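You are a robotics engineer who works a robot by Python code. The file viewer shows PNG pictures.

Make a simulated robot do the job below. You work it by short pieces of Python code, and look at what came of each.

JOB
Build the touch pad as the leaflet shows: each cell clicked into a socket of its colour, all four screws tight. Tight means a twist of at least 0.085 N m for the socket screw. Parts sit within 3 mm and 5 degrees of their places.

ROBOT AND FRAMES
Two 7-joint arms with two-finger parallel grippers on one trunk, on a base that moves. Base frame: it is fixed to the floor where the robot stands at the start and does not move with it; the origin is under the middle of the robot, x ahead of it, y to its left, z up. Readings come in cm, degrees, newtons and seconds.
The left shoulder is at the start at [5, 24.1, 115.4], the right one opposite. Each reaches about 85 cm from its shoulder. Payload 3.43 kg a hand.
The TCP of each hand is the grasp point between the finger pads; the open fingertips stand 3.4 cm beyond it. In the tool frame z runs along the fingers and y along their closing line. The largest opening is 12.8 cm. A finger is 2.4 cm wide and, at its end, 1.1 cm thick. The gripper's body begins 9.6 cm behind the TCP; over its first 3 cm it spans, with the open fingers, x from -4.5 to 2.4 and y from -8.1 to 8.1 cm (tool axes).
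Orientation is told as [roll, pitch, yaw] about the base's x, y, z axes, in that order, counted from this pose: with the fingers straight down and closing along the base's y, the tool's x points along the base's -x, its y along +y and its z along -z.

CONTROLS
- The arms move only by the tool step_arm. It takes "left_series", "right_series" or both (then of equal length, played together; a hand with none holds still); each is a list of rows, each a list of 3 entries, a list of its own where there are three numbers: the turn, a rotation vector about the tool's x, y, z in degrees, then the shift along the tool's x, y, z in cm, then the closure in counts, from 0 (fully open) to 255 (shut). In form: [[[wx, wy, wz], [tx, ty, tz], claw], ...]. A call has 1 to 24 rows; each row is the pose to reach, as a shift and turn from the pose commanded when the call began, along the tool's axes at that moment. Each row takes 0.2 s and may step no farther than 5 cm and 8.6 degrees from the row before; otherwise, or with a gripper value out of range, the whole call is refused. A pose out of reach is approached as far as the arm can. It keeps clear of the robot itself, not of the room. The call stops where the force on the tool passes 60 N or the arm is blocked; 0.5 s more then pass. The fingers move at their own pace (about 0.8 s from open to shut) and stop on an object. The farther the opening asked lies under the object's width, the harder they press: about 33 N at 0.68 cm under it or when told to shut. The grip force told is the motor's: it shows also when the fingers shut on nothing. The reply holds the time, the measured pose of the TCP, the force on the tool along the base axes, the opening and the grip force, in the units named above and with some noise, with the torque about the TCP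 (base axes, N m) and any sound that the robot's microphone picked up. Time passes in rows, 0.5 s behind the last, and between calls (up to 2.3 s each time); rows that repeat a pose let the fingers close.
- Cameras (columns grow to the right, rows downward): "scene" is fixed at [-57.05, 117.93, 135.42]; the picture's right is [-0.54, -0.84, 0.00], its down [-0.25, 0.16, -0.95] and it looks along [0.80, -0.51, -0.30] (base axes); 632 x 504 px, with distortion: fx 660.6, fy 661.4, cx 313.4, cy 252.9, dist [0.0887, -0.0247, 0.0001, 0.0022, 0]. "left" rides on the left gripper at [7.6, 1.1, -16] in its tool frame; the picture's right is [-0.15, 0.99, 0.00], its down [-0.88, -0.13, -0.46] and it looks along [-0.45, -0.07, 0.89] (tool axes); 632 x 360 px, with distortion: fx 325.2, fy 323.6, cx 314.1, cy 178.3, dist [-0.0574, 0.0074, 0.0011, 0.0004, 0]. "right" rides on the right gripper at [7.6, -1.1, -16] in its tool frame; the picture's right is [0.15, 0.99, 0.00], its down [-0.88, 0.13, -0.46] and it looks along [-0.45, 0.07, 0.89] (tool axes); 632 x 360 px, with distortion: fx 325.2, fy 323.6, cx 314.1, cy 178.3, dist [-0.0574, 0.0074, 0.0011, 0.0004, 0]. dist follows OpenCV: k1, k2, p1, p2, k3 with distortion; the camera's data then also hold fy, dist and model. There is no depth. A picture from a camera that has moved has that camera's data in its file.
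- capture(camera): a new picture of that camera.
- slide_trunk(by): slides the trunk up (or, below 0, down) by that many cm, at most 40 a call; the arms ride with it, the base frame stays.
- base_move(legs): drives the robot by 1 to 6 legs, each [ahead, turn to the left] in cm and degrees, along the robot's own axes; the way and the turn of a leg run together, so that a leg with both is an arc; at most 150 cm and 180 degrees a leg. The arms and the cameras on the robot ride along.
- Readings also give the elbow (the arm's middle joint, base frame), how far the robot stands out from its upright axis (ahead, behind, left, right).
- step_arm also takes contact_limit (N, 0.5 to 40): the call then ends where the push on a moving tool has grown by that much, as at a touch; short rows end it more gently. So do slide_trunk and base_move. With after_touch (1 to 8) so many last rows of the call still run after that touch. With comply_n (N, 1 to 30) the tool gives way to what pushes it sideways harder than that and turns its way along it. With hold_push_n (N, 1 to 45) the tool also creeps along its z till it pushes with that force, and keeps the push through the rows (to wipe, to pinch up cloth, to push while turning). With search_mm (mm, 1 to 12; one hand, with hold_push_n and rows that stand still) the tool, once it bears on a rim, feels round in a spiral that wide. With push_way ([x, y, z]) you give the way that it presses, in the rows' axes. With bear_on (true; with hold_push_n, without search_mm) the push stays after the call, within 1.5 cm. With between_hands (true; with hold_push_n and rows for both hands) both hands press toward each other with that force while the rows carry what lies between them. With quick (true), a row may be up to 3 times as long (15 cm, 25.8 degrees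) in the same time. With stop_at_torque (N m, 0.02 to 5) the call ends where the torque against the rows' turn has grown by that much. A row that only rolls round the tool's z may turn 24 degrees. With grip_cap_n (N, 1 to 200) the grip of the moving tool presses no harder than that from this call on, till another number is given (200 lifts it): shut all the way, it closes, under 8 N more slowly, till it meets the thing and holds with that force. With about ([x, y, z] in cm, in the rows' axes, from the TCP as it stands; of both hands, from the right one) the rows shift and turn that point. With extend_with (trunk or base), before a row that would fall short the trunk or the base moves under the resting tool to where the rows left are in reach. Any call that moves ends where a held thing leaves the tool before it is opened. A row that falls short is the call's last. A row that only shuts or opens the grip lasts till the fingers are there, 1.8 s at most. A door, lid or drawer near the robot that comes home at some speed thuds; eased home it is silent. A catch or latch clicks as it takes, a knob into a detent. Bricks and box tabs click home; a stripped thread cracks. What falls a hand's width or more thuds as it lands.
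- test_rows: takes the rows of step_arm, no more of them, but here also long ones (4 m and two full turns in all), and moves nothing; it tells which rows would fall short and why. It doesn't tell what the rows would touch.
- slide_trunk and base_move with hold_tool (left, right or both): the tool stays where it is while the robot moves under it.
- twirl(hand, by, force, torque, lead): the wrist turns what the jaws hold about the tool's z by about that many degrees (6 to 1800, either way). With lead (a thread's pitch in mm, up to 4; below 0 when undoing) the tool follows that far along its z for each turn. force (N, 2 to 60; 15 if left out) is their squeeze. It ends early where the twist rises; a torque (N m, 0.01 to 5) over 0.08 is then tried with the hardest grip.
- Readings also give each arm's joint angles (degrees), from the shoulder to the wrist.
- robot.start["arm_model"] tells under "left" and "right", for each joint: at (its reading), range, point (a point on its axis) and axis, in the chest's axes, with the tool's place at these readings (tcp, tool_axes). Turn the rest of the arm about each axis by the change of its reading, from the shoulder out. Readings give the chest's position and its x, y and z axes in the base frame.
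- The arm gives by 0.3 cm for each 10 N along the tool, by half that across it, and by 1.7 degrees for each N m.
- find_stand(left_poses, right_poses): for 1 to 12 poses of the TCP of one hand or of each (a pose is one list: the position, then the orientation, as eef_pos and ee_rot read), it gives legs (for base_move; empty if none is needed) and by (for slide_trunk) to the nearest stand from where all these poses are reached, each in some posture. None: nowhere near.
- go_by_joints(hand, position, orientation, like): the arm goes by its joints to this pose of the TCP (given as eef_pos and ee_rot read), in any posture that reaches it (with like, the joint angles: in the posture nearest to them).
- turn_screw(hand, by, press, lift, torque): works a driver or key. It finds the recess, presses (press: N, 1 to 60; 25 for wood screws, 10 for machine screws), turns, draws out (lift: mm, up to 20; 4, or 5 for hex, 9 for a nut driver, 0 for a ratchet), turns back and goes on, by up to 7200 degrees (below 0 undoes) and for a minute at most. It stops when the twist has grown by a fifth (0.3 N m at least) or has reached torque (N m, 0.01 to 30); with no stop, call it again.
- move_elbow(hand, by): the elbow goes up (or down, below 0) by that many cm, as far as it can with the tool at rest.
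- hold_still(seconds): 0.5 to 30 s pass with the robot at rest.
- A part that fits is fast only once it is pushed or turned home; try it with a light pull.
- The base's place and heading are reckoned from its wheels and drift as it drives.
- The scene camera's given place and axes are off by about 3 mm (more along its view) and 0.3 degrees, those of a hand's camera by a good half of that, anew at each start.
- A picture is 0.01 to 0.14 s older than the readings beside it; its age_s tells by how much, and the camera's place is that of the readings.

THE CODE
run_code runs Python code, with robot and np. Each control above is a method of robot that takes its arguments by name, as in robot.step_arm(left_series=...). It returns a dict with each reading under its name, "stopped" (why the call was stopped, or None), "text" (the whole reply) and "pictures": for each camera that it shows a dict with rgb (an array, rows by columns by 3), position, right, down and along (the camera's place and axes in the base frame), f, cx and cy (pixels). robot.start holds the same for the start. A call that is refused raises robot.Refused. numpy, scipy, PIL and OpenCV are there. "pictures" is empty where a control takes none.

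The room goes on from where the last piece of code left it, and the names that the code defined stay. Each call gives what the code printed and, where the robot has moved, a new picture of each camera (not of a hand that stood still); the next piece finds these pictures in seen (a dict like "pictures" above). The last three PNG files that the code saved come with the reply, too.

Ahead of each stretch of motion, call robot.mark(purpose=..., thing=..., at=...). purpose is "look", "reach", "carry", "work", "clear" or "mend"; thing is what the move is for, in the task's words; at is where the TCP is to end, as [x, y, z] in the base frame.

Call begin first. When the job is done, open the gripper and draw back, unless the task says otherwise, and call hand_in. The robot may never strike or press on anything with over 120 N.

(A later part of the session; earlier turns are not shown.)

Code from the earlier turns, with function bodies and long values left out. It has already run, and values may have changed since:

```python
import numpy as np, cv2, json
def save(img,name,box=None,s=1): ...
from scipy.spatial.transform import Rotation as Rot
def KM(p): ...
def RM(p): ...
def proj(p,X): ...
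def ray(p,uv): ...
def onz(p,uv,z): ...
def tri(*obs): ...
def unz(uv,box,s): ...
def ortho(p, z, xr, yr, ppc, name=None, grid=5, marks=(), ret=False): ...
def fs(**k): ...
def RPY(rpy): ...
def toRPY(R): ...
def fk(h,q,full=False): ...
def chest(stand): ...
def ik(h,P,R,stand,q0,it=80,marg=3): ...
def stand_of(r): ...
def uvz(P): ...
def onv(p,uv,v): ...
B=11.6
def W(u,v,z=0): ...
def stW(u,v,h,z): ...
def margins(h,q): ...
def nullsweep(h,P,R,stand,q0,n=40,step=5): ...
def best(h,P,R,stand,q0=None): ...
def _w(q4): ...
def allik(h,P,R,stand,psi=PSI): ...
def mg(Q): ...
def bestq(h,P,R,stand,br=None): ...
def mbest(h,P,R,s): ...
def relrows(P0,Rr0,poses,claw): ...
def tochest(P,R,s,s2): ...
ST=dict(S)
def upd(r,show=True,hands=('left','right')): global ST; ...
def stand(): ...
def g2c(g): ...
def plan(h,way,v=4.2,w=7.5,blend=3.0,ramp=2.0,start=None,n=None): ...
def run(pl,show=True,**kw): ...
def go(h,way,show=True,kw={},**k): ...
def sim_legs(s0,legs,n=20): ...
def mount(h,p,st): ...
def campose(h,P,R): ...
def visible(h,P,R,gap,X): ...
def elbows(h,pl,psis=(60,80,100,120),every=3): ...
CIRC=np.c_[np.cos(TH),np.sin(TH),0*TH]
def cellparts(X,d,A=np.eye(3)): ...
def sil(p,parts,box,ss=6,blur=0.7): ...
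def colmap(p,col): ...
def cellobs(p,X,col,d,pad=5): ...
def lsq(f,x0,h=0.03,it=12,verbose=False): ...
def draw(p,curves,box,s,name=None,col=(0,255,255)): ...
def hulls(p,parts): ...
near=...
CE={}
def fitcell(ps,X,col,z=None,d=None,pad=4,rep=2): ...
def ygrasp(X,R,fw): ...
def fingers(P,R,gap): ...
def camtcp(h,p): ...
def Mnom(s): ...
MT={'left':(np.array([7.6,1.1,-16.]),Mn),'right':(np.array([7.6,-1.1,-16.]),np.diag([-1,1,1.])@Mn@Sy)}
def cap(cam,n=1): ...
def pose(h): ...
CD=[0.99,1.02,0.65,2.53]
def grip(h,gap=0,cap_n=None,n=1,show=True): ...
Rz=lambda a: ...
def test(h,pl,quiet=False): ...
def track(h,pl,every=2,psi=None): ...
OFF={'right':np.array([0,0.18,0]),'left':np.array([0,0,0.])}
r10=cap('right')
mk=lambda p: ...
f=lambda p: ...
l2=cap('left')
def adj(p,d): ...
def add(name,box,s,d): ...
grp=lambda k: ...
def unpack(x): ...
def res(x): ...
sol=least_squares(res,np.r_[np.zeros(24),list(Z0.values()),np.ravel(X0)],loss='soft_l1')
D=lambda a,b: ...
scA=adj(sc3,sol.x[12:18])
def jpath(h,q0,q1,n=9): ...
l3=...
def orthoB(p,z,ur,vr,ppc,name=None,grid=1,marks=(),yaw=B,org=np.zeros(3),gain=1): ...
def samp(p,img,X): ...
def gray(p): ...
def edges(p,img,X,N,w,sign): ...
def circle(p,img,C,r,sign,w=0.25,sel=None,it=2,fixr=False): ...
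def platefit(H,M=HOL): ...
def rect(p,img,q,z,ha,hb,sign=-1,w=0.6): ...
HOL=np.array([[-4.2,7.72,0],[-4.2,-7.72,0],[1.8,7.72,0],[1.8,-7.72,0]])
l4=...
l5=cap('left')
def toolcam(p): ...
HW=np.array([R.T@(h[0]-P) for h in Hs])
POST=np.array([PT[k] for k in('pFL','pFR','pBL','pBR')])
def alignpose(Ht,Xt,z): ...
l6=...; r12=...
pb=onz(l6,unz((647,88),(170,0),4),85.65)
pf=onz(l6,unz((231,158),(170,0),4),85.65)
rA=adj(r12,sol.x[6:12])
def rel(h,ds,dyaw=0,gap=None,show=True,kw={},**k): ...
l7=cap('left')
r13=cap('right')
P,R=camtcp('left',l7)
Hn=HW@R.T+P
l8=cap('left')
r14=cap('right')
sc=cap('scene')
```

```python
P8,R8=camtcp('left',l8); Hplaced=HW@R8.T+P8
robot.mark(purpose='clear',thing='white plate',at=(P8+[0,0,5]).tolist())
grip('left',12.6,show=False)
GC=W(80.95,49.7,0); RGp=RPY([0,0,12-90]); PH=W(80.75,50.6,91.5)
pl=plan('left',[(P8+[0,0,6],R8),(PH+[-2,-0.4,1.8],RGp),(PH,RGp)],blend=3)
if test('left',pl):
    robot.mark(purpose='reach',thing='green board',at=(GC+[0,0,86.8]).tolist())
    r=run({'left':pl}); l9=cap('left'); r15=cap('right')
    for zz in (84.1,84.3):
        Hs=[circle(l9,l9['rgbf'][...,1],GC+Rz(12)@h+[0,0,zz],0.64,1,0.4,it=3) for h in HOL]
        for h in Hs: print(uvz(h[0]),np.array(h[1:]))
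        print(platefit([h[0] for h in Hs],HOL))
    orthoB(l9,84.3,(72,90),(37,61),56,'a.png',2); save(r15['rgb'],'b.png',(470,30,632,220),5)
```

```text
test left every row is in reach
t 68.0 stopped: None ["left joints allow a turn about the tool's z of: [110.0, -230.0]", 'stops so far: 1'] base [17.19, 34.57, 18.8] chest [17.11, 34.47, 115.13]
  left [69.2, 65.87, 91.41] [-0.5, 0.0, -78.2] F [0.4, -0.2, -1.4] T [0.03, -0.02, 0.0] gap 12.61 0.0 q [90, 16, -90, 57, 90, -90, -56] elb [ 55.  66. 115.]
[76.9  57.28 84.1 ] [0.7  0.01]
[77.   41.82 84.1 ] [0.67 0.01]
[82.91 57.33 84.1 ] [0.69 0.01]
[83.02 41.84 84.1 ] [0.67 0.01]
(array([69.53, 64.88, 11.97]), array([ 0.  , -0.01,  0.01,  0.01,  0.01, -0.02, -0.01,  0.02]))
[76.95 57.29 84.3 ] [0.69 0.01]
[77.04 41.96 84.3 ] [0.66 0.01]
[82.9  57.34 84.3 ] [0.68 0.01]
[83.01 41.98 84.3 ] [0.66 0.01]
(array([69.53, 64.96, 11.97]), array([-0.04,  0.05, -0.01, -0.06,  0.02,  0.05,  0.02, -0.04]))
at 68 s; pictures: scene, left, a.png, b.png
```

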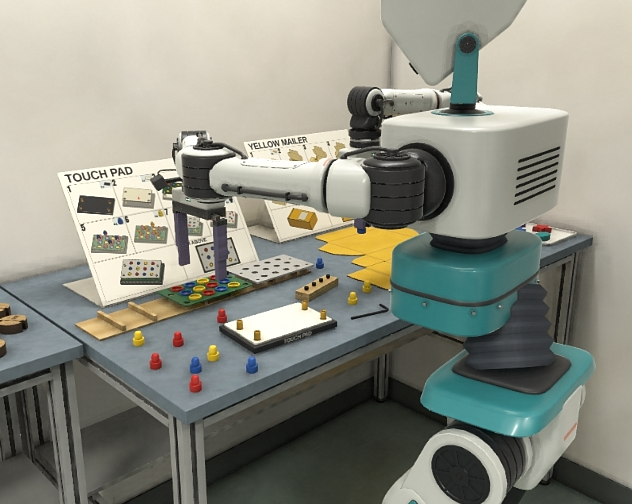

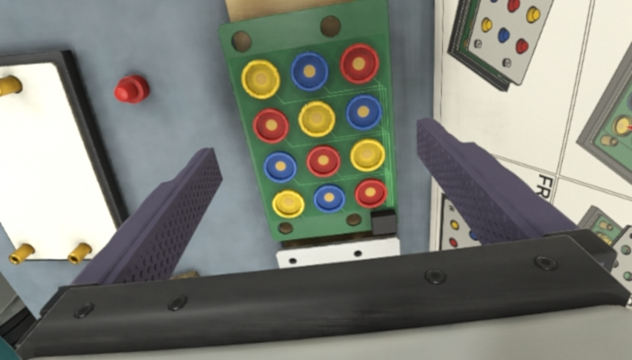

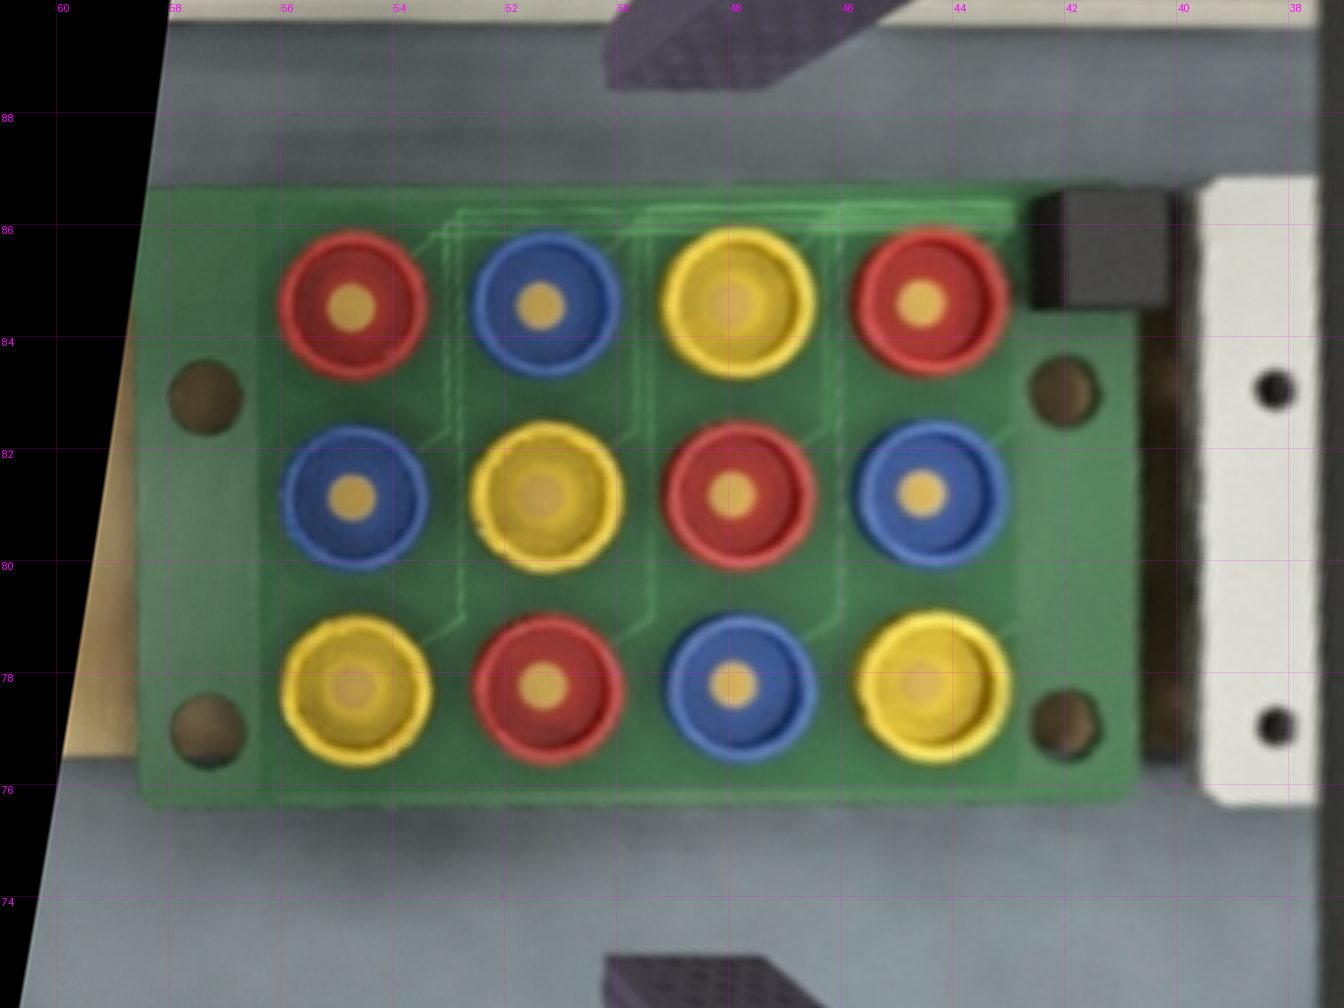

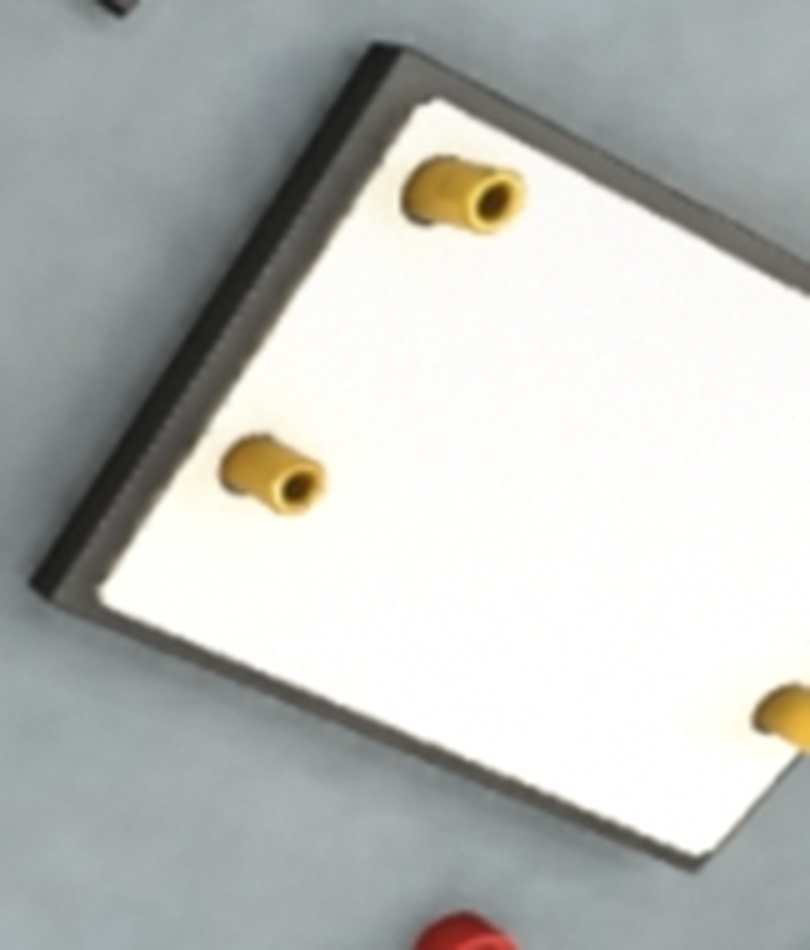

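```python
GC=np.array([69.53,64.92,0]); RGp=RPY([0,0,11.97-90]); PG=GC+[0,0,86.85]-RGp@OFF['left']
r=go('left',[(PG+[0,0,2.3],RGp,12.6),(PG,RGp,12.4)],v=1.2,kw=dict(contact_limit=5),blend=1)
print(pose('left')[0],PG)
if not r['stopped']:
    r=grip('left',0,25)
    l10=cap('left'); P,R=camtcp('left',l10)
    Hs=[circle(l10,l10['rgbf'][...,1],P+R@h,0.66,1,0.35,it=3) for h in HW]
    HG=np.array([R.T@(h[0]-P) for h in Hs]); print(HG,[np.round(h[1:],2) for h in Hs])
    orthoB(l10,84.2,(72,90),(37,61),50,'a.png',2,[np.r_[h[0],h[1]] for h in Hs])
```

```text
t 70.4 stopped: None ["left joints allow a turn about the tool's z of: [110.0, -230.0]", 'stops so far: 1'] base [17.19, 34.57, 18.7] chest [17.11, 34.47, 115.13]
  left [69.2, 65.12, 86.93] [0.2, 0.3, -77.7] F [0.4, -0.1, -0.1] T [-0.03, 0.01, -0.01] gap 12.61 0.0 q [85, 15, -90, 56, 87, -86, -56] elb [ 55.  65. 113.]
[69.43 65.24 86.88] [69.46 65.09 86.85]
t 71.5 stopped: None ["left joints allow a turn about the tool's z of: [110.0, -230.0]", 'stops so far: 1'] base [17.19, 34.57, 18.7] chest [17.11, 34.47, 115.13]
  left [69.17, 65.07, 86.92] [0.2, 0.3, -77.7] F [0.4, 0.2, 0.3] T [-0.06, 0.03, -0.03] gap 11.14 22.9 q [85, 15, -90, 56, 87, -86, -55] elb [ 55.  65. 113.]
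[[ 7.46 -4.11  2.61]
 [-7.95 -4.22  2.65]
 [ 7.45  1.83  2.61]
 [-7.97  1.78  2.65]] [array([0.69, 0.  ]), array([0.67, 0.01]), array([0.68, 0.01]), array([0.67, 0.01])]
at 72 s; pictures: scene, left, a.png
```

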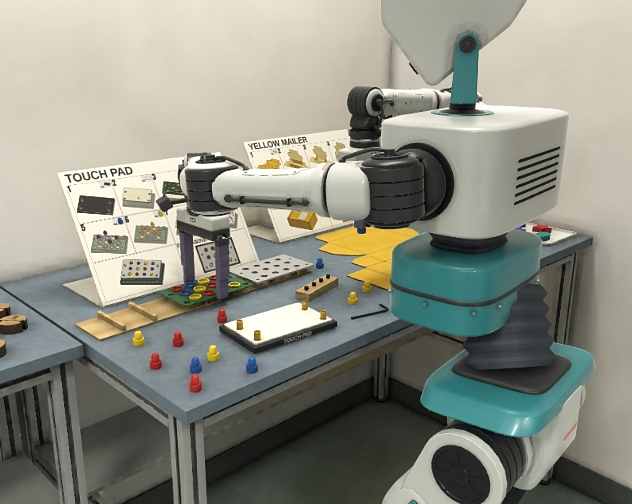

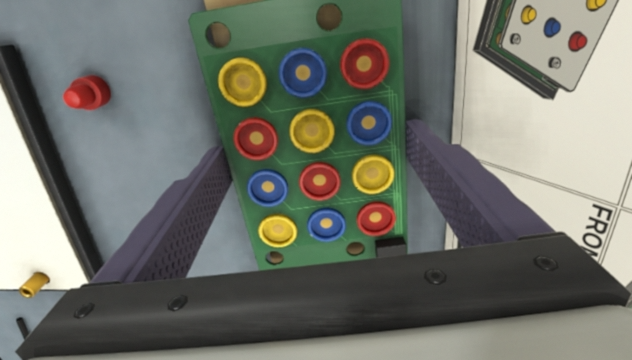

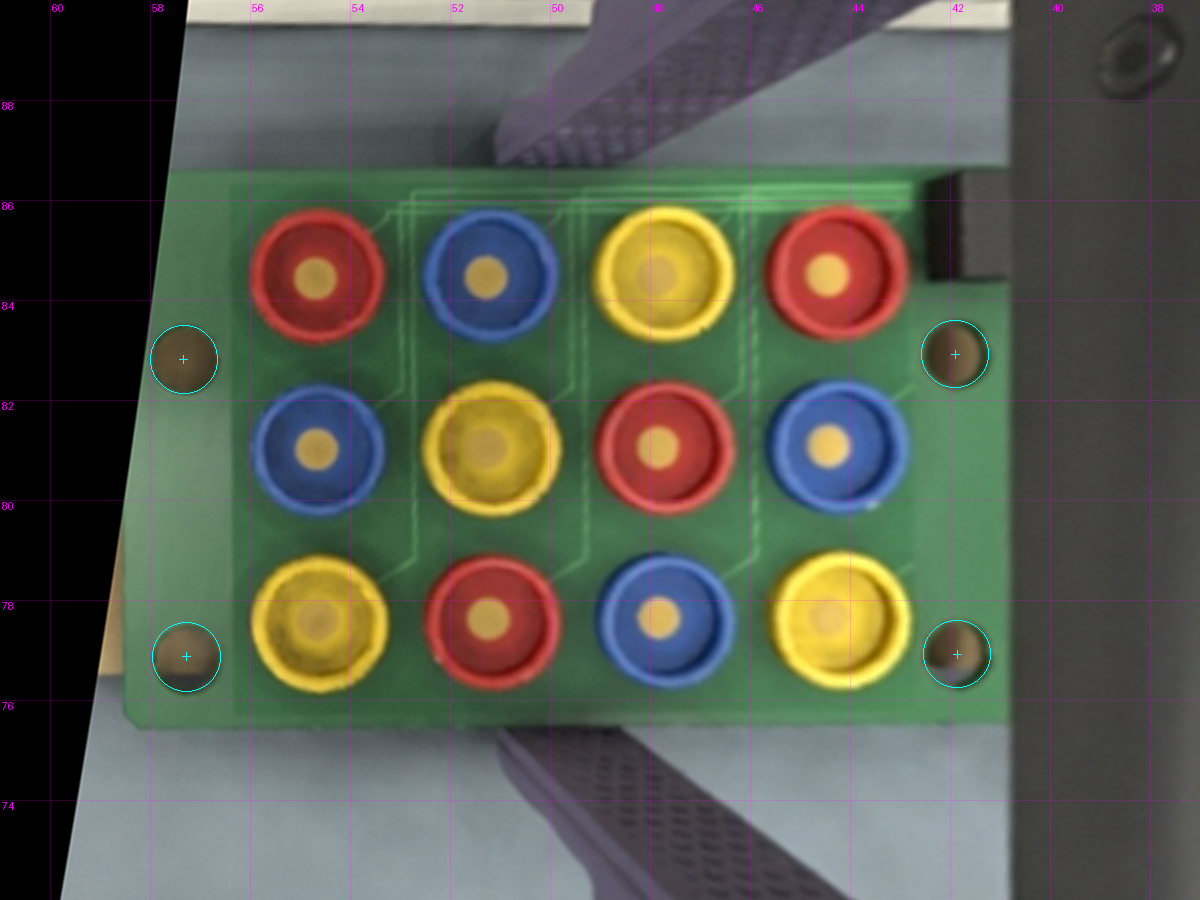

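```python
def pose(h):
    P,R=camtcp(h,cap(h)); P2=np.array(ST[h+'_eef_pos']); R2=RPY(ST[h+'_ee_rot'])
    return (P+P2)/2, Rot.from_matrix([R,R2]).mean().as_matrix()
P,R=pose('left')
PP=np.array([45.31,60.28,88.95]); RP=RPY([0,0,-84.45])
pl=plan('left',[(P+[-0.3,0,5.5],R),(PP+[1.5,0.3,4.0],RP),(PP,RP)],blend=3.5,v=3.5)
if test('left',pl):
    robot.mark(purpose='carry',thing='green board',at=[PP[0],PP[1],86.8])
    r=run({'left':pl}); l11=cap('left'); r16=cap('right')
    P,R=camtcp('left',l11); Hn=HG@R.T+P; print(P,Hn)
    I=orthoB(l11,85.55,(50,62),(39,61),66,'a.png',1,[np.r_[h,0.55] for h in Hn])
    save(r16['rgb'],'b.png',(490,40,632,160),8)
```

```text
test left every row is in reach
t 74.3 stopped: None ["left joints allow a turn about the tool's z of: [150.0, -190.0]", 'stops so far: 1'] base [17.19, 34.57, 18.7] chest [17.11, 34.48, 115.11]
  left [45.43, 60.34, 88.9] [-0.3, 0.0, -84.5] F [-0.2, 0.2, -1.6] T [-0.01, 0.0, 0.02] gap 11.13 22.9 q [86, 44, -91, 125, 86, -88, -22] elb [ 46.  78. 113.]
[45.26 60.32 88.87] [[40.43 67.35 86.28]
 [41.82 52.   86.24]
 [46.35 67.91 86.25]
 [47.79 52.56 86.2 ]]
at 74 s; pictures: scene, left, a.png, b.png
```

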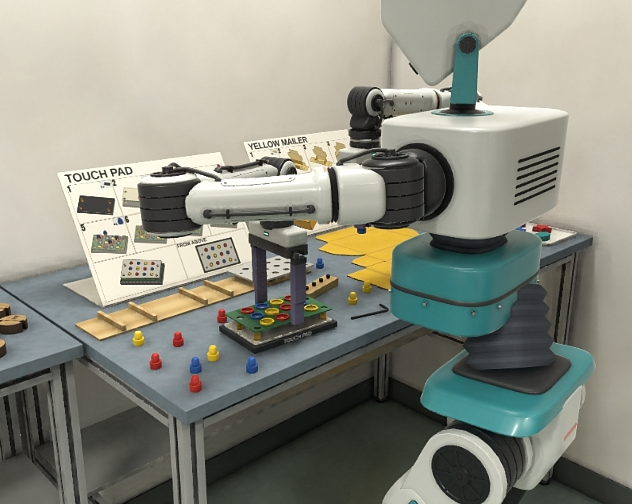

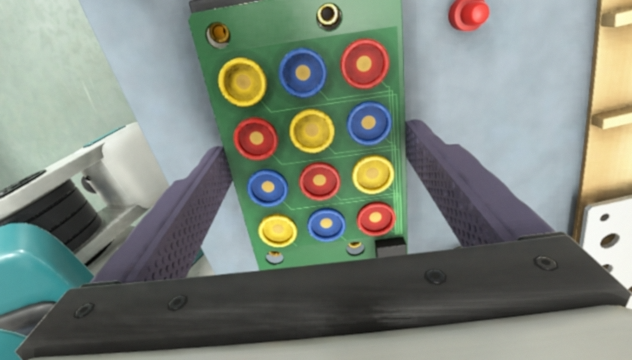

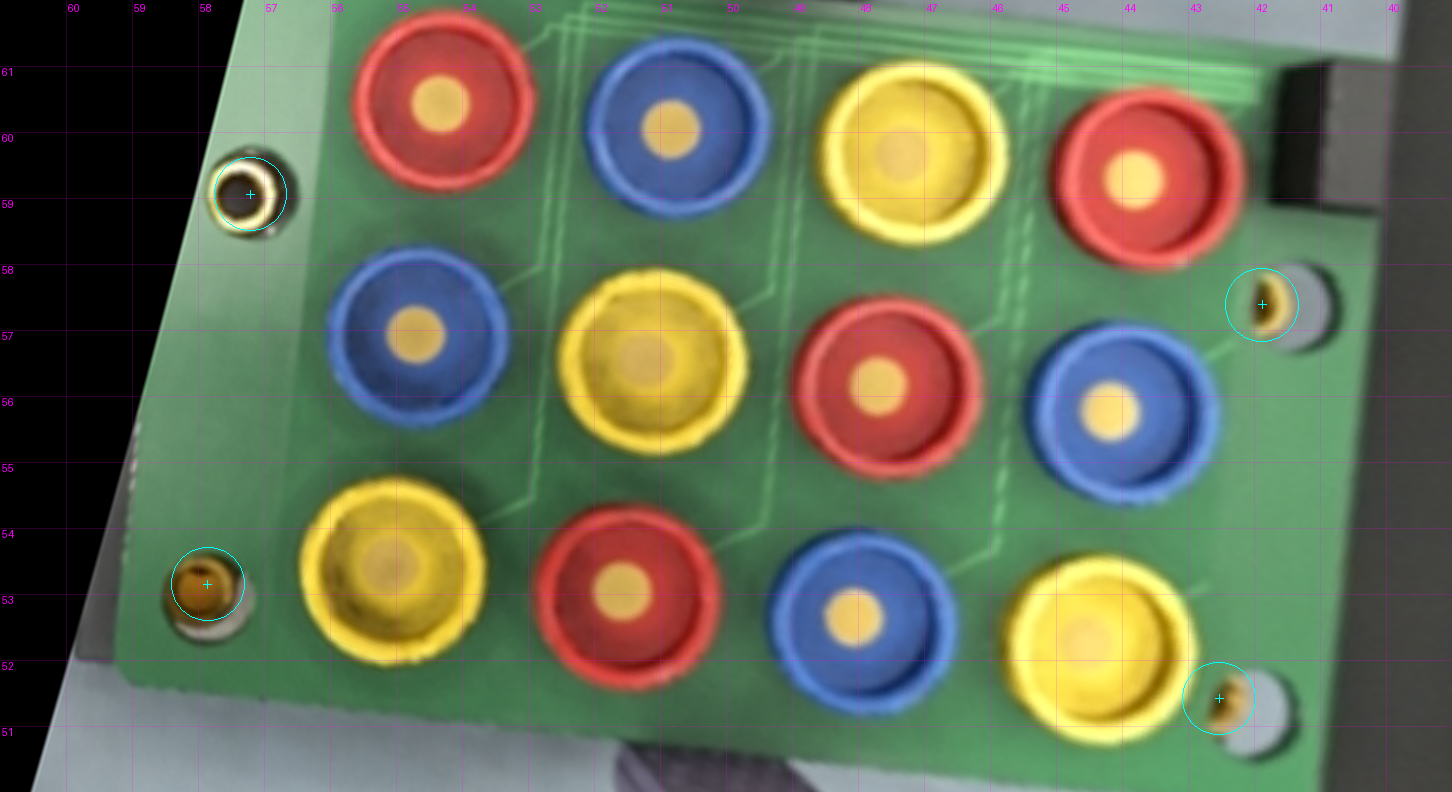

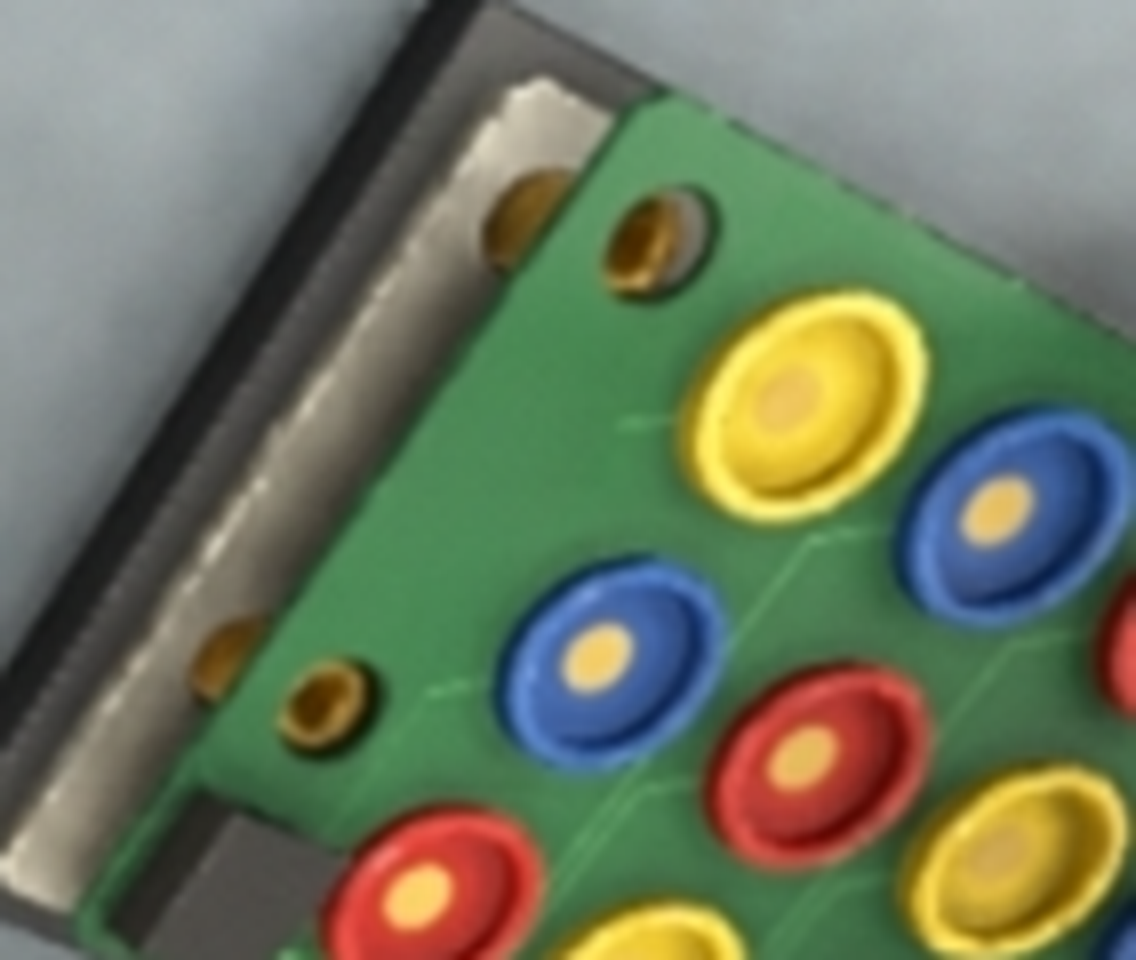

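```python
r=rel('left',[[-0.04,0.14,-0.25],[-0.04,0.14,-2.8]],v=0.25,ramp=1,blend=0,kw=dict(contact_limit=5))
print(pose('left')[0])
l12=cap('left'); r17=cap('right'); sc=cap('scene'); save(sc['rgb'],'a.png',(205,285,355,365),8)
```

```text
t 77.0 stopped: stopped in row 11 (left hand): the force on the tool changed by as much as was asked; the commanded pose now lies on the row's line, as far along as the tool got ["left joints allow a turn about the tool's z of: [150.0, -190.0]", 'stops so far: 1', "stopped in row 11 (left hand): the force on the tool changed by as much as was asked; the commanded pose now lies on the row's line, as far along as the tool got"] base [17.19, 34.57, 18.7] chest [17.1, 34.47, 115.11]
  left [45.23, 60.46, 87.23] [0.1, 0.1, -84.4] F [-0.1, -0.7, 0.3] T [0.03, -0.05, -0.04] gap 11.13 23.0 q [84, 45, -92, 125, 82, -87, -23] elb [ 46.  79. 113.]
[45.29 60.38 87.24]
at 77 s; pictures: scene, left, a.png
```

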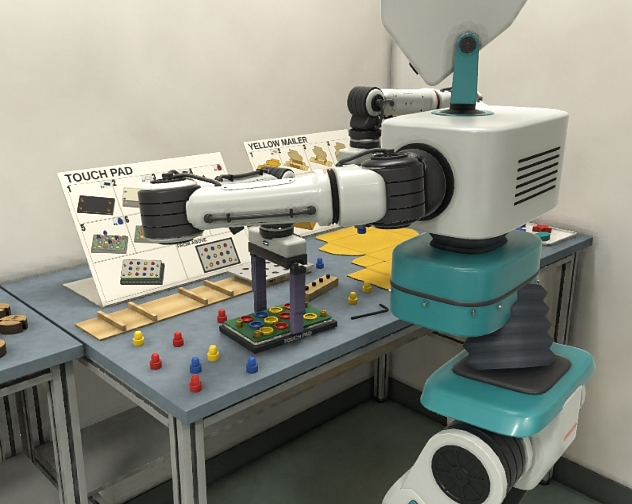

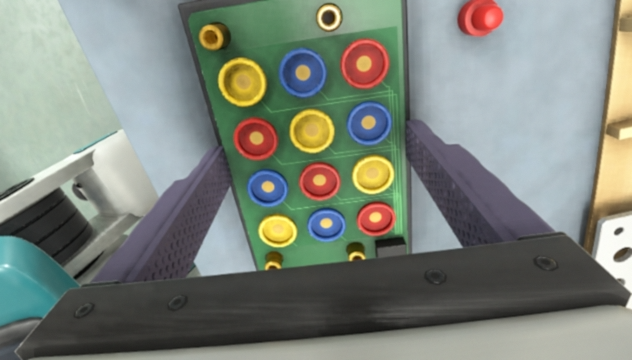

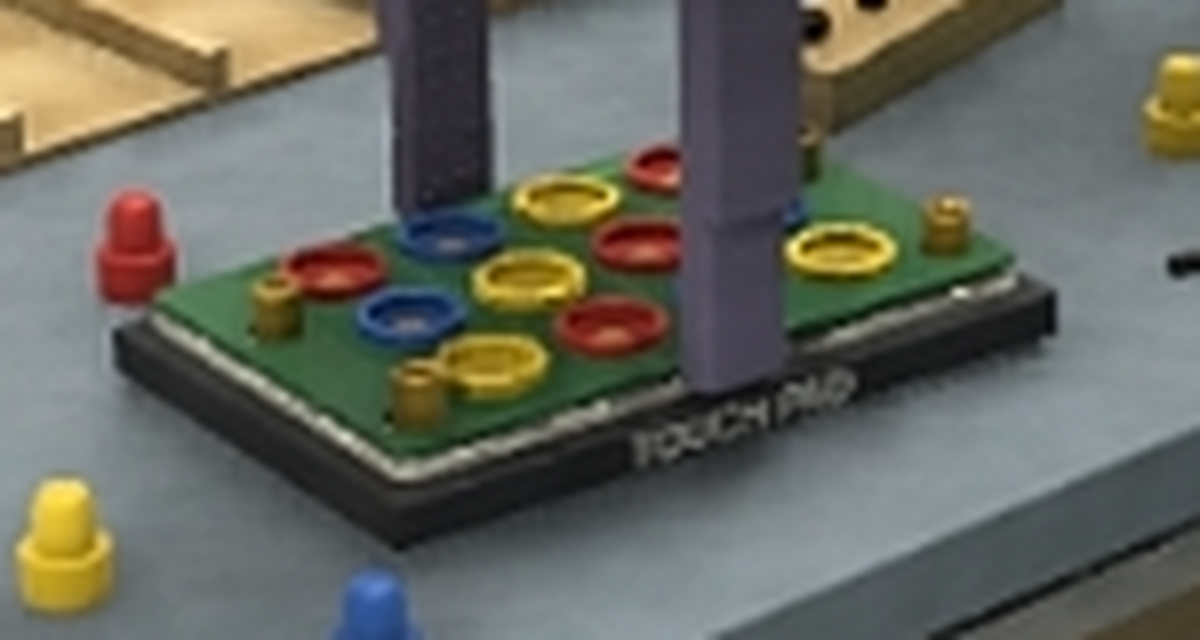

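```python
DM={'left':np.array([0.18,-0.03,0.2]),'right':np.array([0.05,-0.24,0.05])}
MT0={h:MT[h][0].copy() for h in MT}
MT={h:(MT0[h]+DM[h],MT[h][1]) for h in MT}
def fix(p,h):
    p=dict(p); p['position']=p['position']+RM(p).T@MT[h][1]@DM[h]; p['cam']=h; return p
def cap(cam,n=1):
    p=dict(robot.capture(camera=cam)['pictures'][cam]); p['rgbf']=p['rgb'].astype(float); p['cam']=cam
    return fix(p,cam) if cam!='scene' else adj(p,sol.x[12:18])
ZT=82.17
L={k:fix(v,'left') for k,v in dict(l3=l3,l4=l4,l5=l5,l6=l6,l7=l7,l8=l8,l9=l9,l10=l10,l11=l11,l12=l12,l2=l2).items()}
cells={}
for k,(col,x,y) in near.items():
    if k=='yC': continue
    X=np.array([CE[k][0]-1.05,CE[k][1]+0.15,ZT]); out=[]
    for n,p in L.items():
        if n=='l2' and k=='rC': continue
        P,R=camtcp('left',p); uv=proj(p,X+[0,0,1])
        vis=all(visible('left',P,R,12.5 if n in('l2','l3','l4','l9') else 11.1,X+d)[1]=='ok' for d in ([1.4,0,0],[-1.4,0,0],[0,1.4,0],[0,-1.4,0],[0,0,2.8]))
        if vis and 22<uv[0]<610 and uv[1]>22:
            Xn,e=fitcell([p],X,col,ZT); out.append((n,np.round(Xn[:2],2),e))
    print(k,out); cells[k]=np.r_[np.median([o[1] for o in out if o[2]<0.2],0),ZT]
print(cells)
```

```text
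rA [('l3', array([32.15, 83.07]), 0.057), ('l2', array([32.12, 82.95]), 0.051)]
rB [('l3', array([43.  , 85.78]), 0.045), ('l4', array([43.34, 85.68]), 0.077), ('l2', array([42.97, 85.64]), 0.041)]
rC [('l3', array([49.26, 79.34]), 0.063), ('l4', array([49.57, 79.25]), 0.059), ('l5', array([49.4 , 79.24]), 0.062)]
rD [('l3', array([54.74, 67.95]), 0.058), ('l9', array([55.1 , 67.92]), 0.051), ('l10', array([55.02, 67.93]), 0.053), ('l2', array([54.67, 67.89]), 0.057)]
bA [('l3', array([32.88, 72.57]), 0.05), ('l2', array([32.86, 72.43]), 0.061)]
bB [('l3', array([37.97, 80.6 ]), 0.043), ('l2', array([37.94, 80.47]), 0.06)]
yA [('l3', array([40.48, 76.31]), 0.085), ('l4', array([40.83, 76.21]), 0.063), ('l2', array([40.39, 76.22]), 0.102)]
yB [('l3', array([53.51, 85.31]), 0.091), ('l4', array([53.81, 85.23]), 0.059), ('l5', array([53.64, 85.19]), 0.07), ('l2', array([53.37, 85.17]), 0.095)]
{'rA': array([32.13, 83.01, 82.17]), 'rB': array([43.  , 85.68, 82.17]), 'rC': array([49.4 , 79.25, 82.17]), 'rD': array([54.88, 67.93, 82.17]), 'bA': array([32.87, 72.5 , 82.17]), 'bB': array([37.95, 80.53, 82.17]), 'yA': array([40.48, 76.22, 82.17]), 'yB': array([53.58, 85.21, 82.17])}
at 77 s; pictures: none, as the robot has not moved
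```

```python
YAW=-84.4; RC=RPY([0,0,YAW]); ZG=86.8
P,R=pose('left')
robot.mark(purpose='clear',thing='green board',at=(P+[0,0,4]).tolist())
grip('left',12.4,show=False)
X=cells['rD']; PG=np.r_[X[:2],ZG]
pl=plan('left',[(P+[0,0,4.2],RC,12.4),(PG+[-1,-1,5.5],RC,4.5),(PG+[0,0,3.2],RC,3.4)],blend=2.5,v=3)
if test('left',pl,True):
    robot.mark(purpose='reach',thing='red cell',at=PG.tolist())
    r=run({'left':pl}); l13=cap('left'); P,R=camtcp('left',l13); Xn,e=fitcell([l13],X,'r',ZT); print(Xn,e,R.T@(Xn-P))
    r18=cap('right'); sc=cap('scene'); save(sc['rgb'],'a.png',(205,285,355,365),8); save(r18['rgb'],'b.png',(470,30,632,220),5)
```

```text
t 79.8 stopped: None ["left joints allow a turn about the tool's z of: [120.0, -210.0]", 'stops so far: 1'] base [17.19, 34.57, 18.7] chest [17.1, 34.48, 115.17]
  left [54.95, 68.01, 89.88] [-0.3, -0.4, -84.6] F [0.4, 0.7, 0.7] T [0.01, 0.02, -0.01] gap 7.14 0.1 q [87, 43, -89, 101, 88, -89, -46] elb [ 47.  78. 114.]
[54.92 67.89 82.17] 0.067 [0.04 0.1  7.71]
at 81 s; pictures: scene, left, a.png, b.png
```

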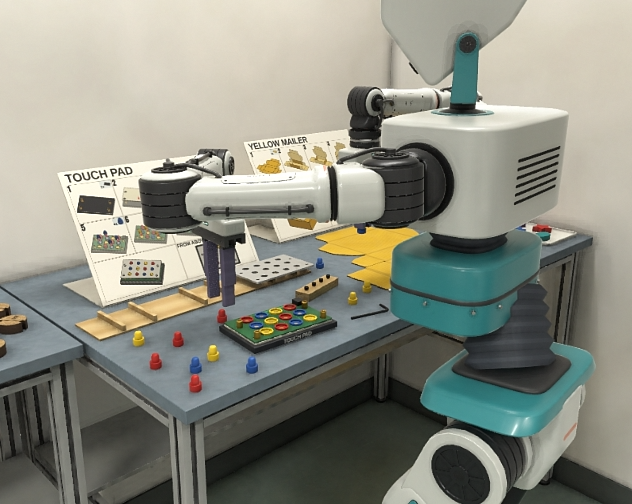

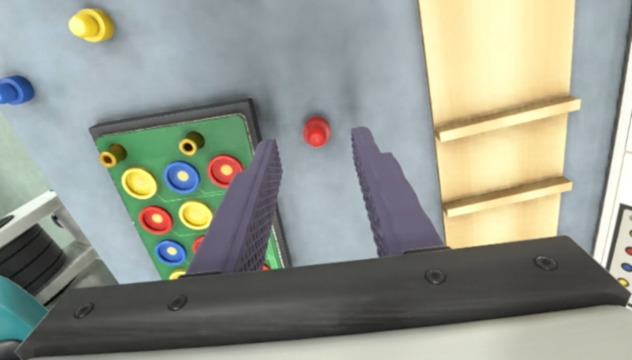

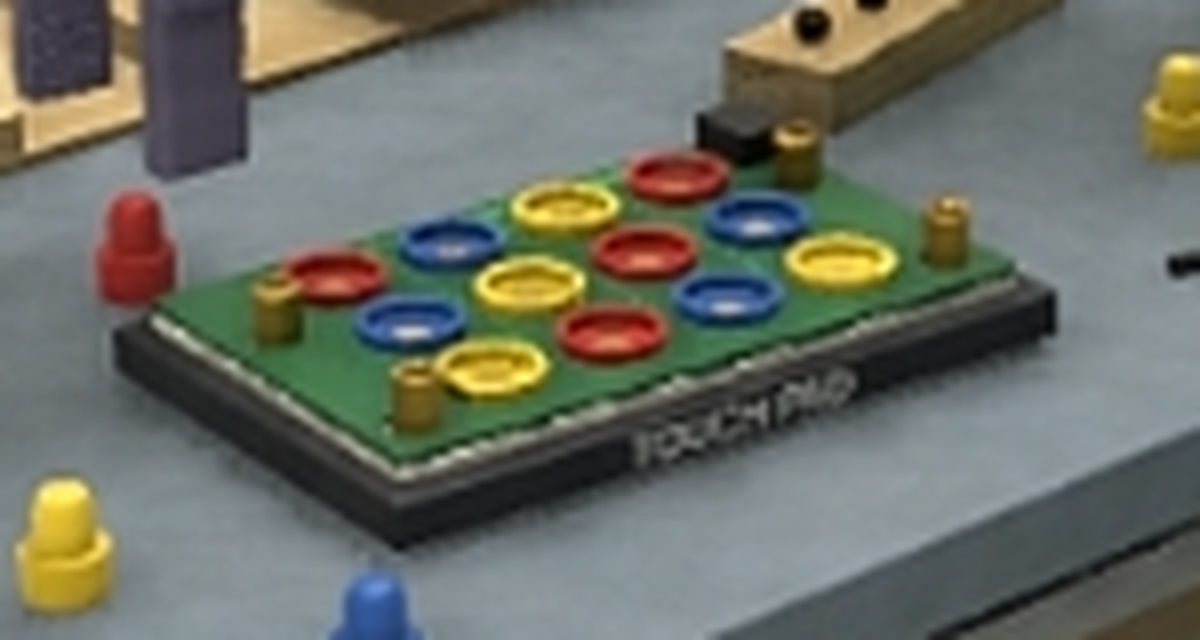

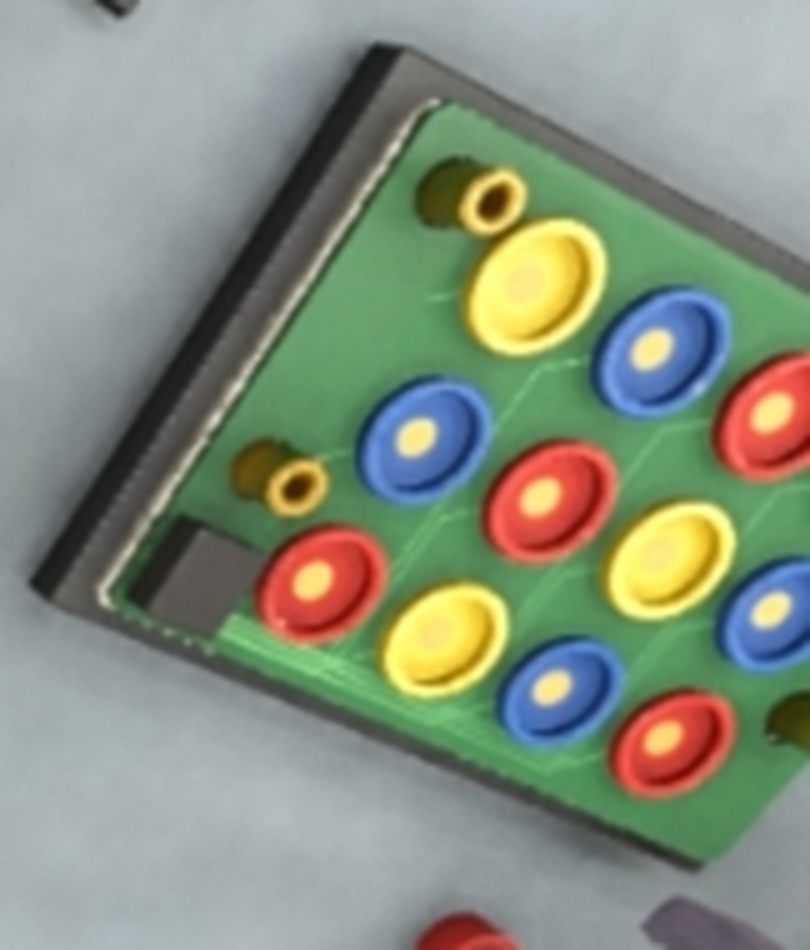

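```python
def down_grip(h,Xn,zg=ZG,pre=2.6):
    P,R=camtcp(h,cap(h)); d=np.r_[Xn[:2]-P[:2],zg-pose(h)[0][2]]
    Pm,Rm=pose(h); Rt=RPY([0,0,toRPY(Rm)[2]])
    r=run({h:plan(h,[(Pm+d,Rt,pre)],v=1.5,start=(Pm,Rm))},False,grip_cap_n=200)
    return grip(h,0,200)
r=down_grip('left',Xn)
l14=cap('left')
SOCK=np.array([[a,b,0] for a in(-3.4,0,3.4) for b in(5.1,1.7,-1.7,-5.1)]); SCOL='yrby'+'byrb'+'rbyr'
BQ=np.array([45.25,60.17,5.55]); ZB=84.05
def sockw(i,q=None,z=None): q=BQ if q is None else q; return np.r_[(Rz(q[2])@SOCK[i])[:2]+q[:2],ZB if z is None else z]
FILLED=set()
def fitboard(p,gap=1.3,z=None,q0=None,verbose=True):
    h=p['cam']; P,R=camtcp(h,p); z=ZB if z is None else z; pts=[];idx=[]; img=p['rgbf'][...,1]; q0=BQ if q0 is None else q0
    for i in range(12):
        if SCOL[i]=='y' or i in FILLED: continue
        X=sockw(i,q0,z)
        if not all(visible(h,P,R,gap,X+d)[1]=='ok' for d in CIRC[::5]*0.7): continue
        C,r_,e=circle(p,img,X,0.42,-1,0.38,it=1,fixr=True); C,r_,e=circle(p,img,C,0.42,-1,0.18,it=2)
        if e<0.02 and 0.36<r_<0.5: pts.append(C); idx.append(i)
    pts=np.array(pts)
    if len(idx)<2: return (None if not idx else np.r_[q0[:2]+pts[0,:2]-sockw(idx[0],q0)[:2],q0[2]]),idx
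    q,e=platefit(pts,SOCK[idx])
    sc_=np.sqrt(((pts-pts.mean(0))**2).sum()/((SOCK[idx]-SOCK[idx].mean(0))**2).sum())
    if verbose: print('board',q,idx,'res',np.abs(e).max(),'z from scale',round(p['position'][2]-(p['position'][2]-z)/sc_,2))
    return q,idx
fitboard(l13,4.4); fitboard(l14); fitboard(L['l12'],11.1); fitboard(r18)
P,R=camtcp('left',l14)
draw(l14,hulls(l14,cellparts(P+R@[0,0,P[2]-ZT],CD))+fingers(P,R,1.25),(260,100,380,200),10,'a.png')
```

```text
t 83.2 stopped: None ["left joints allow a turn about the tool's z of: [120.0, -220.0]", 'stops so far: 1'] base [17.19, 34.57, 18.7] chest [17.11, 34.47, 115.17]
  left [54.92, 67.87, 86.84] [-0.1, 0.1, -84.2] F [-0.6, -0.3, -1.1] T [0.01, 0.05, 0.04] gap 1.25 33.2 q [84, 43, -90, 100, 85, -86, -45] elb [ 47.  77. 112.]
board [45.2  60.31  5.44] [1, 4] res 0.01 z from scale 84.11
board [45.27 60.33  5.32] [1, 4, 8, 9] res 0.02 z from scale 84.15
board [45.36 60.06  5.3 ] [1, 2, 4, 6, 7, 8, 9, 11] res 0.11 z from scale 84.43
board [45.25 60.26  5.55] [1, 2, 4, 6, 7, 8, 9, 11] res 0.03 z from scale 84.24
at 83 s; pictures: scene, left, a.png
```

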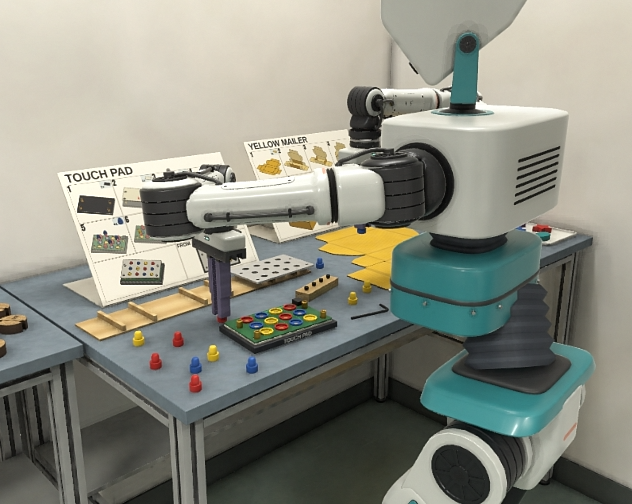

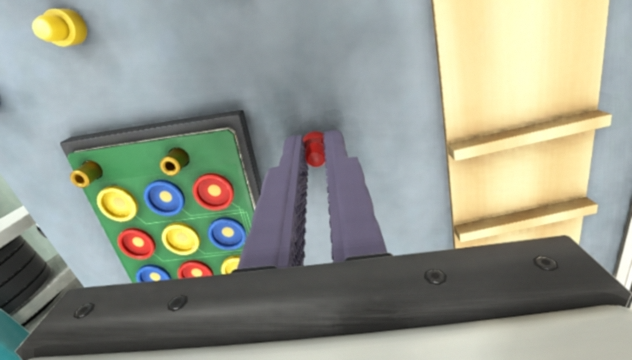

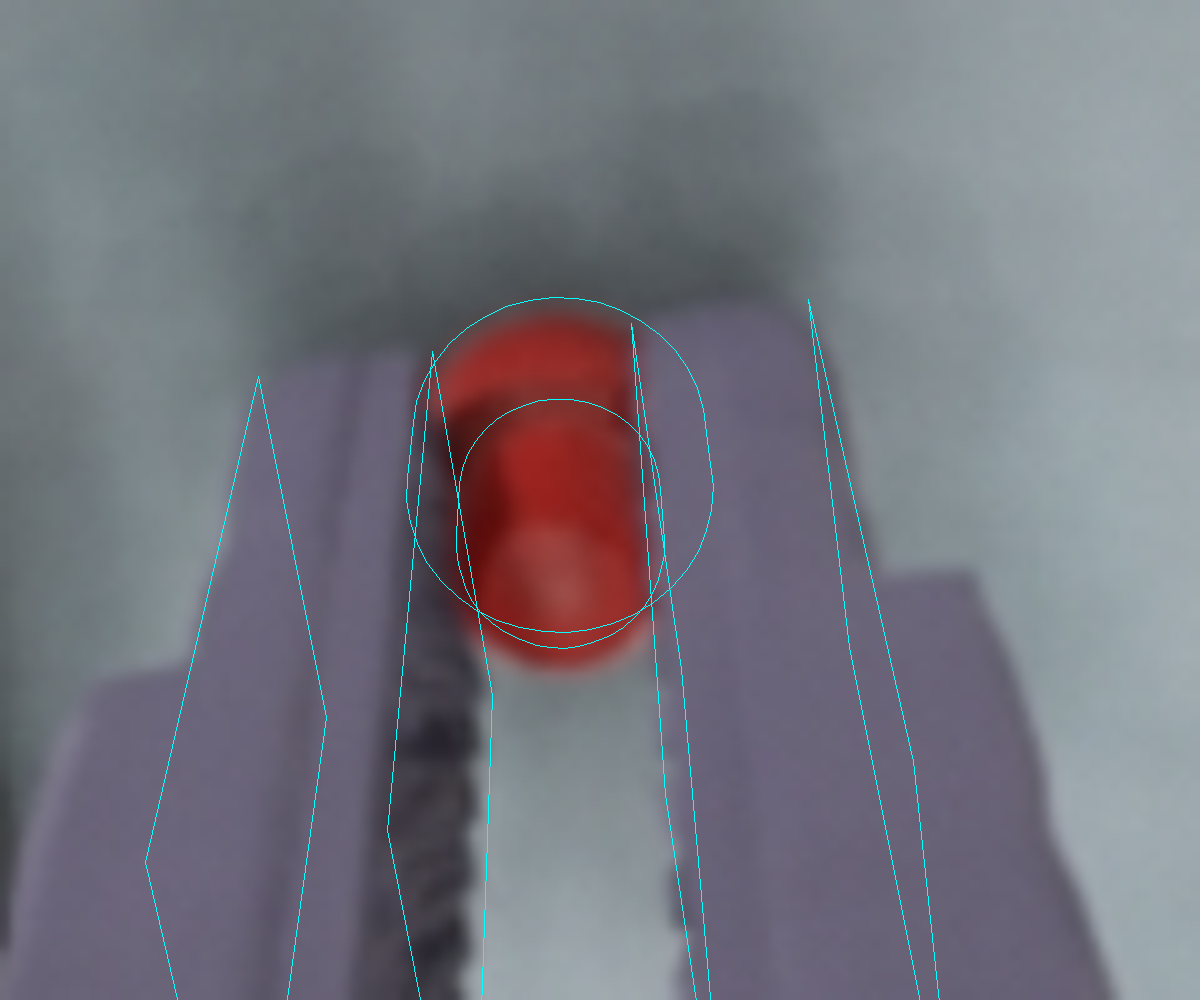

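```python
ZB=84.15; BQ=np.array([45.27,60.32,5.4]); ZR=ZB-0.05
def inhand(p,col,ztool):
    q=toolcam(p); c=colmap(p,col); A=np.diag([1,-1,-1.])
    box=(298,118,336,182); x0,y0,x1,y1=box
    a,b=proj(q,np.array([[1.0,0,ztool],[-0.7,0,ztool-2.0]])); yy,xx=np.mgrid[y0:y1,x0:x1]
    m=abs(xx-(a[0]+(b[0]-a[0])*(yy-a[1])/(b[1]-a[1])))<3.2
    cc=c[y0:y1,x0:x1]; inner=m&(yy>a[1]+5)&(yy<b[1]-5); outer=m&((yy<a[1]-6)|(yy>b[1]+7))
    fg=np.percentile(cc[inner],25); bg=np.median(cc[outer]); o=np.clip((cc-bg)/(fg-bg),0,1)
    f=lambda t:(sil(q,cellparts(np.array([t[0],0,ztool]),CD,A),box)-o)[m]
    t0=min(np.arange(-.6,.61,.1),key=lambda t:(f([t])**2).sum()); t,e=lsq(f,[t0])
    return np.array([t[0],-0.01 if p['cam']=='left' else 0.02,ztool]),round(float(e),2)
print(inhand(l14,'r',4.65), inhand(fix(r10,'right'),'b',4.65))
def gripmask(h,gap,shape=(360,632)):
    q=toolcam(dict(l14,cam=h)); m=np.zeros(shape,np.uint8)
    def box(x0,x1,y0,y1,z0,z1):
        X=np.array([[x,y,z] for x in(x0,x1) for y in np.linspace(y0,y1,5) for z in np.linspace(z0,z1,4)]); uv=proj(q,X); uv=uv[uv[:,0]>-5000]
        cv2.fillConvexPoly(m,cv2.convexHull(np.round(uv).astype(np.int32)),1)
    for s in(1,-1):
        box(-1.3,1.35,s*(gap/2-.05),s*(gap/2+1.3),-1,3.45); box(-1.3,1.35,s*(gap/2-.05),s*(gap/2+1.95),-9.6,0.3)
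    box(-1.3,1.3,-gap/2,gap/2,1,4.9) if gap<1.6 else None
    yy,xx=np.mgrid[:shape[0],:shape[1]]
    edge=(284-(xx-60)*0.1035) if h=='left' else (224+(xx-70)*0.112)
    m[yy>edge-6]=1
    return cv2.dilate(m,np.ones((5,5),np.uint8))>0
POSTZ=85.47
def boardparts(q,rr=1.33,hr=0.38):
    Rq=Rz(q[2]); C=np.array([q[0],q[1],0]); parts=[]
    for i in range(12):
        X=Rq@SOCK[i]+C; parts.append(np.r_[CIRC*rr+X+[0,0,ZR],CIRC*rr+X+[0,0,ZR+hr]])
        if i in FILLED: parts+=cellparts(X+[0,0,ZB],CD)
    return parts
def fitboard2(p,gap=1.3,q0=None,free=False,show=None):
    h=p['cam']; q0=BQ if q0 is None else q0; Rq=Rz(q0[2]); C=np.array([q0[0],q0[1],ZR])
    t=np.linspace(-1,1,9); outl=np.array([[5.2*a,6.9*b,0] for a in t for b in t])@Rq.T+C
    uv=proj(p,outl); m=np.zeros((360,632),np.uint8); cv2.fillConvexPoly(m,cv2.convexHull(np.round(uv).astype(np.int32)),1)
    for hp in HOL:
        X=Rq@hp+C; cv2.fillConvexPoly(m,cv2.convexHull(np.round(proj(p,np.r_[CIRC*.9+X,CIRC*.8+X+[0,0,1.5]])).astype(np.int32)),0)
    X=np.array([[a,b,z] for a in(3,5.6) for b in(-6.9,-9) for z in(0,1.1)])@Rq.T+C; cv2.fillConvexPoly(m,cv2.convexHull(np.round(proj(p,X)).astype(np.int32)),0)
    m=(m>0)&~gripmask(h,gap); ys,xs=np.nonzero(m)
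    if len(ys)<300: return None
    box=(xs.min(),ys.min(),xs.max()+1,ys.max()+1); sl=(slice(box[1],box[3]),slice(box[0],box[2]))
    f_=p['rgbf'][sl]; g=(f_[...,1]-np.maximum(f_[...,0],f_[...,2]))/(f_[...,1]+10); m=m[sl]
    o=np.clip((0.17-g)/0.17,0,1)
    f=lambda q:(sil(p,boardparts(np.r_[q[:2],q[2] if free else q0[2]],*(q[3:] if free else RR)),box,ss=4)-o)[m]
    q,e=lsq(f,np.r_[q0,RR] if free else q0[:2],h=np.array([.03,.03,.2,.03,.05]) if free else .03,it=8)
    qq=q if free else np.r_[q,q0[2]]
    if show: draw(p,hulls(p,boardparts(qq[:3],*(qq[3:] if free else RR))),box,min(6,1100/(box[2]-box[0])),show)
    return qq,round(float(e),2),int(m.sum())
RR=[1.33,0.38]
print(fitboard2(l14,free=True,show='a.png'),fitboard(l14)); print(fitboard2(r18,free=True,show='b.png'),fitboard(r18))
```

```text
(array([-0.07, -0.01,  4.65]), 0.04) (array([-0.08,  0.02,  4.65]), 0.08)
board [45.32 60.39  5.32] [1, 4, 8, 9] res 0.0 z from scale 84.15
(array([45.24, 60.3 ,  5.26,  1.36,  0.27]), 0.1, 12140) (array([45.32, 60.39,  5.32]), [1, 4, 8, 9])
board [45.26 60.17  5.55] [1, 2, 4, 6, 7, 8, 9, 11] res 0.02 z from scale 84.24
(array([45.25, 60.3 ,  5.49,  1.35,  0.33]), 0.12, 9596) (array([45.26, 60.17,  5.55]), [1, 2, 4, 6, 7, 8, 9, 11])
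at 83 s; pictures: a.png, b.png
```

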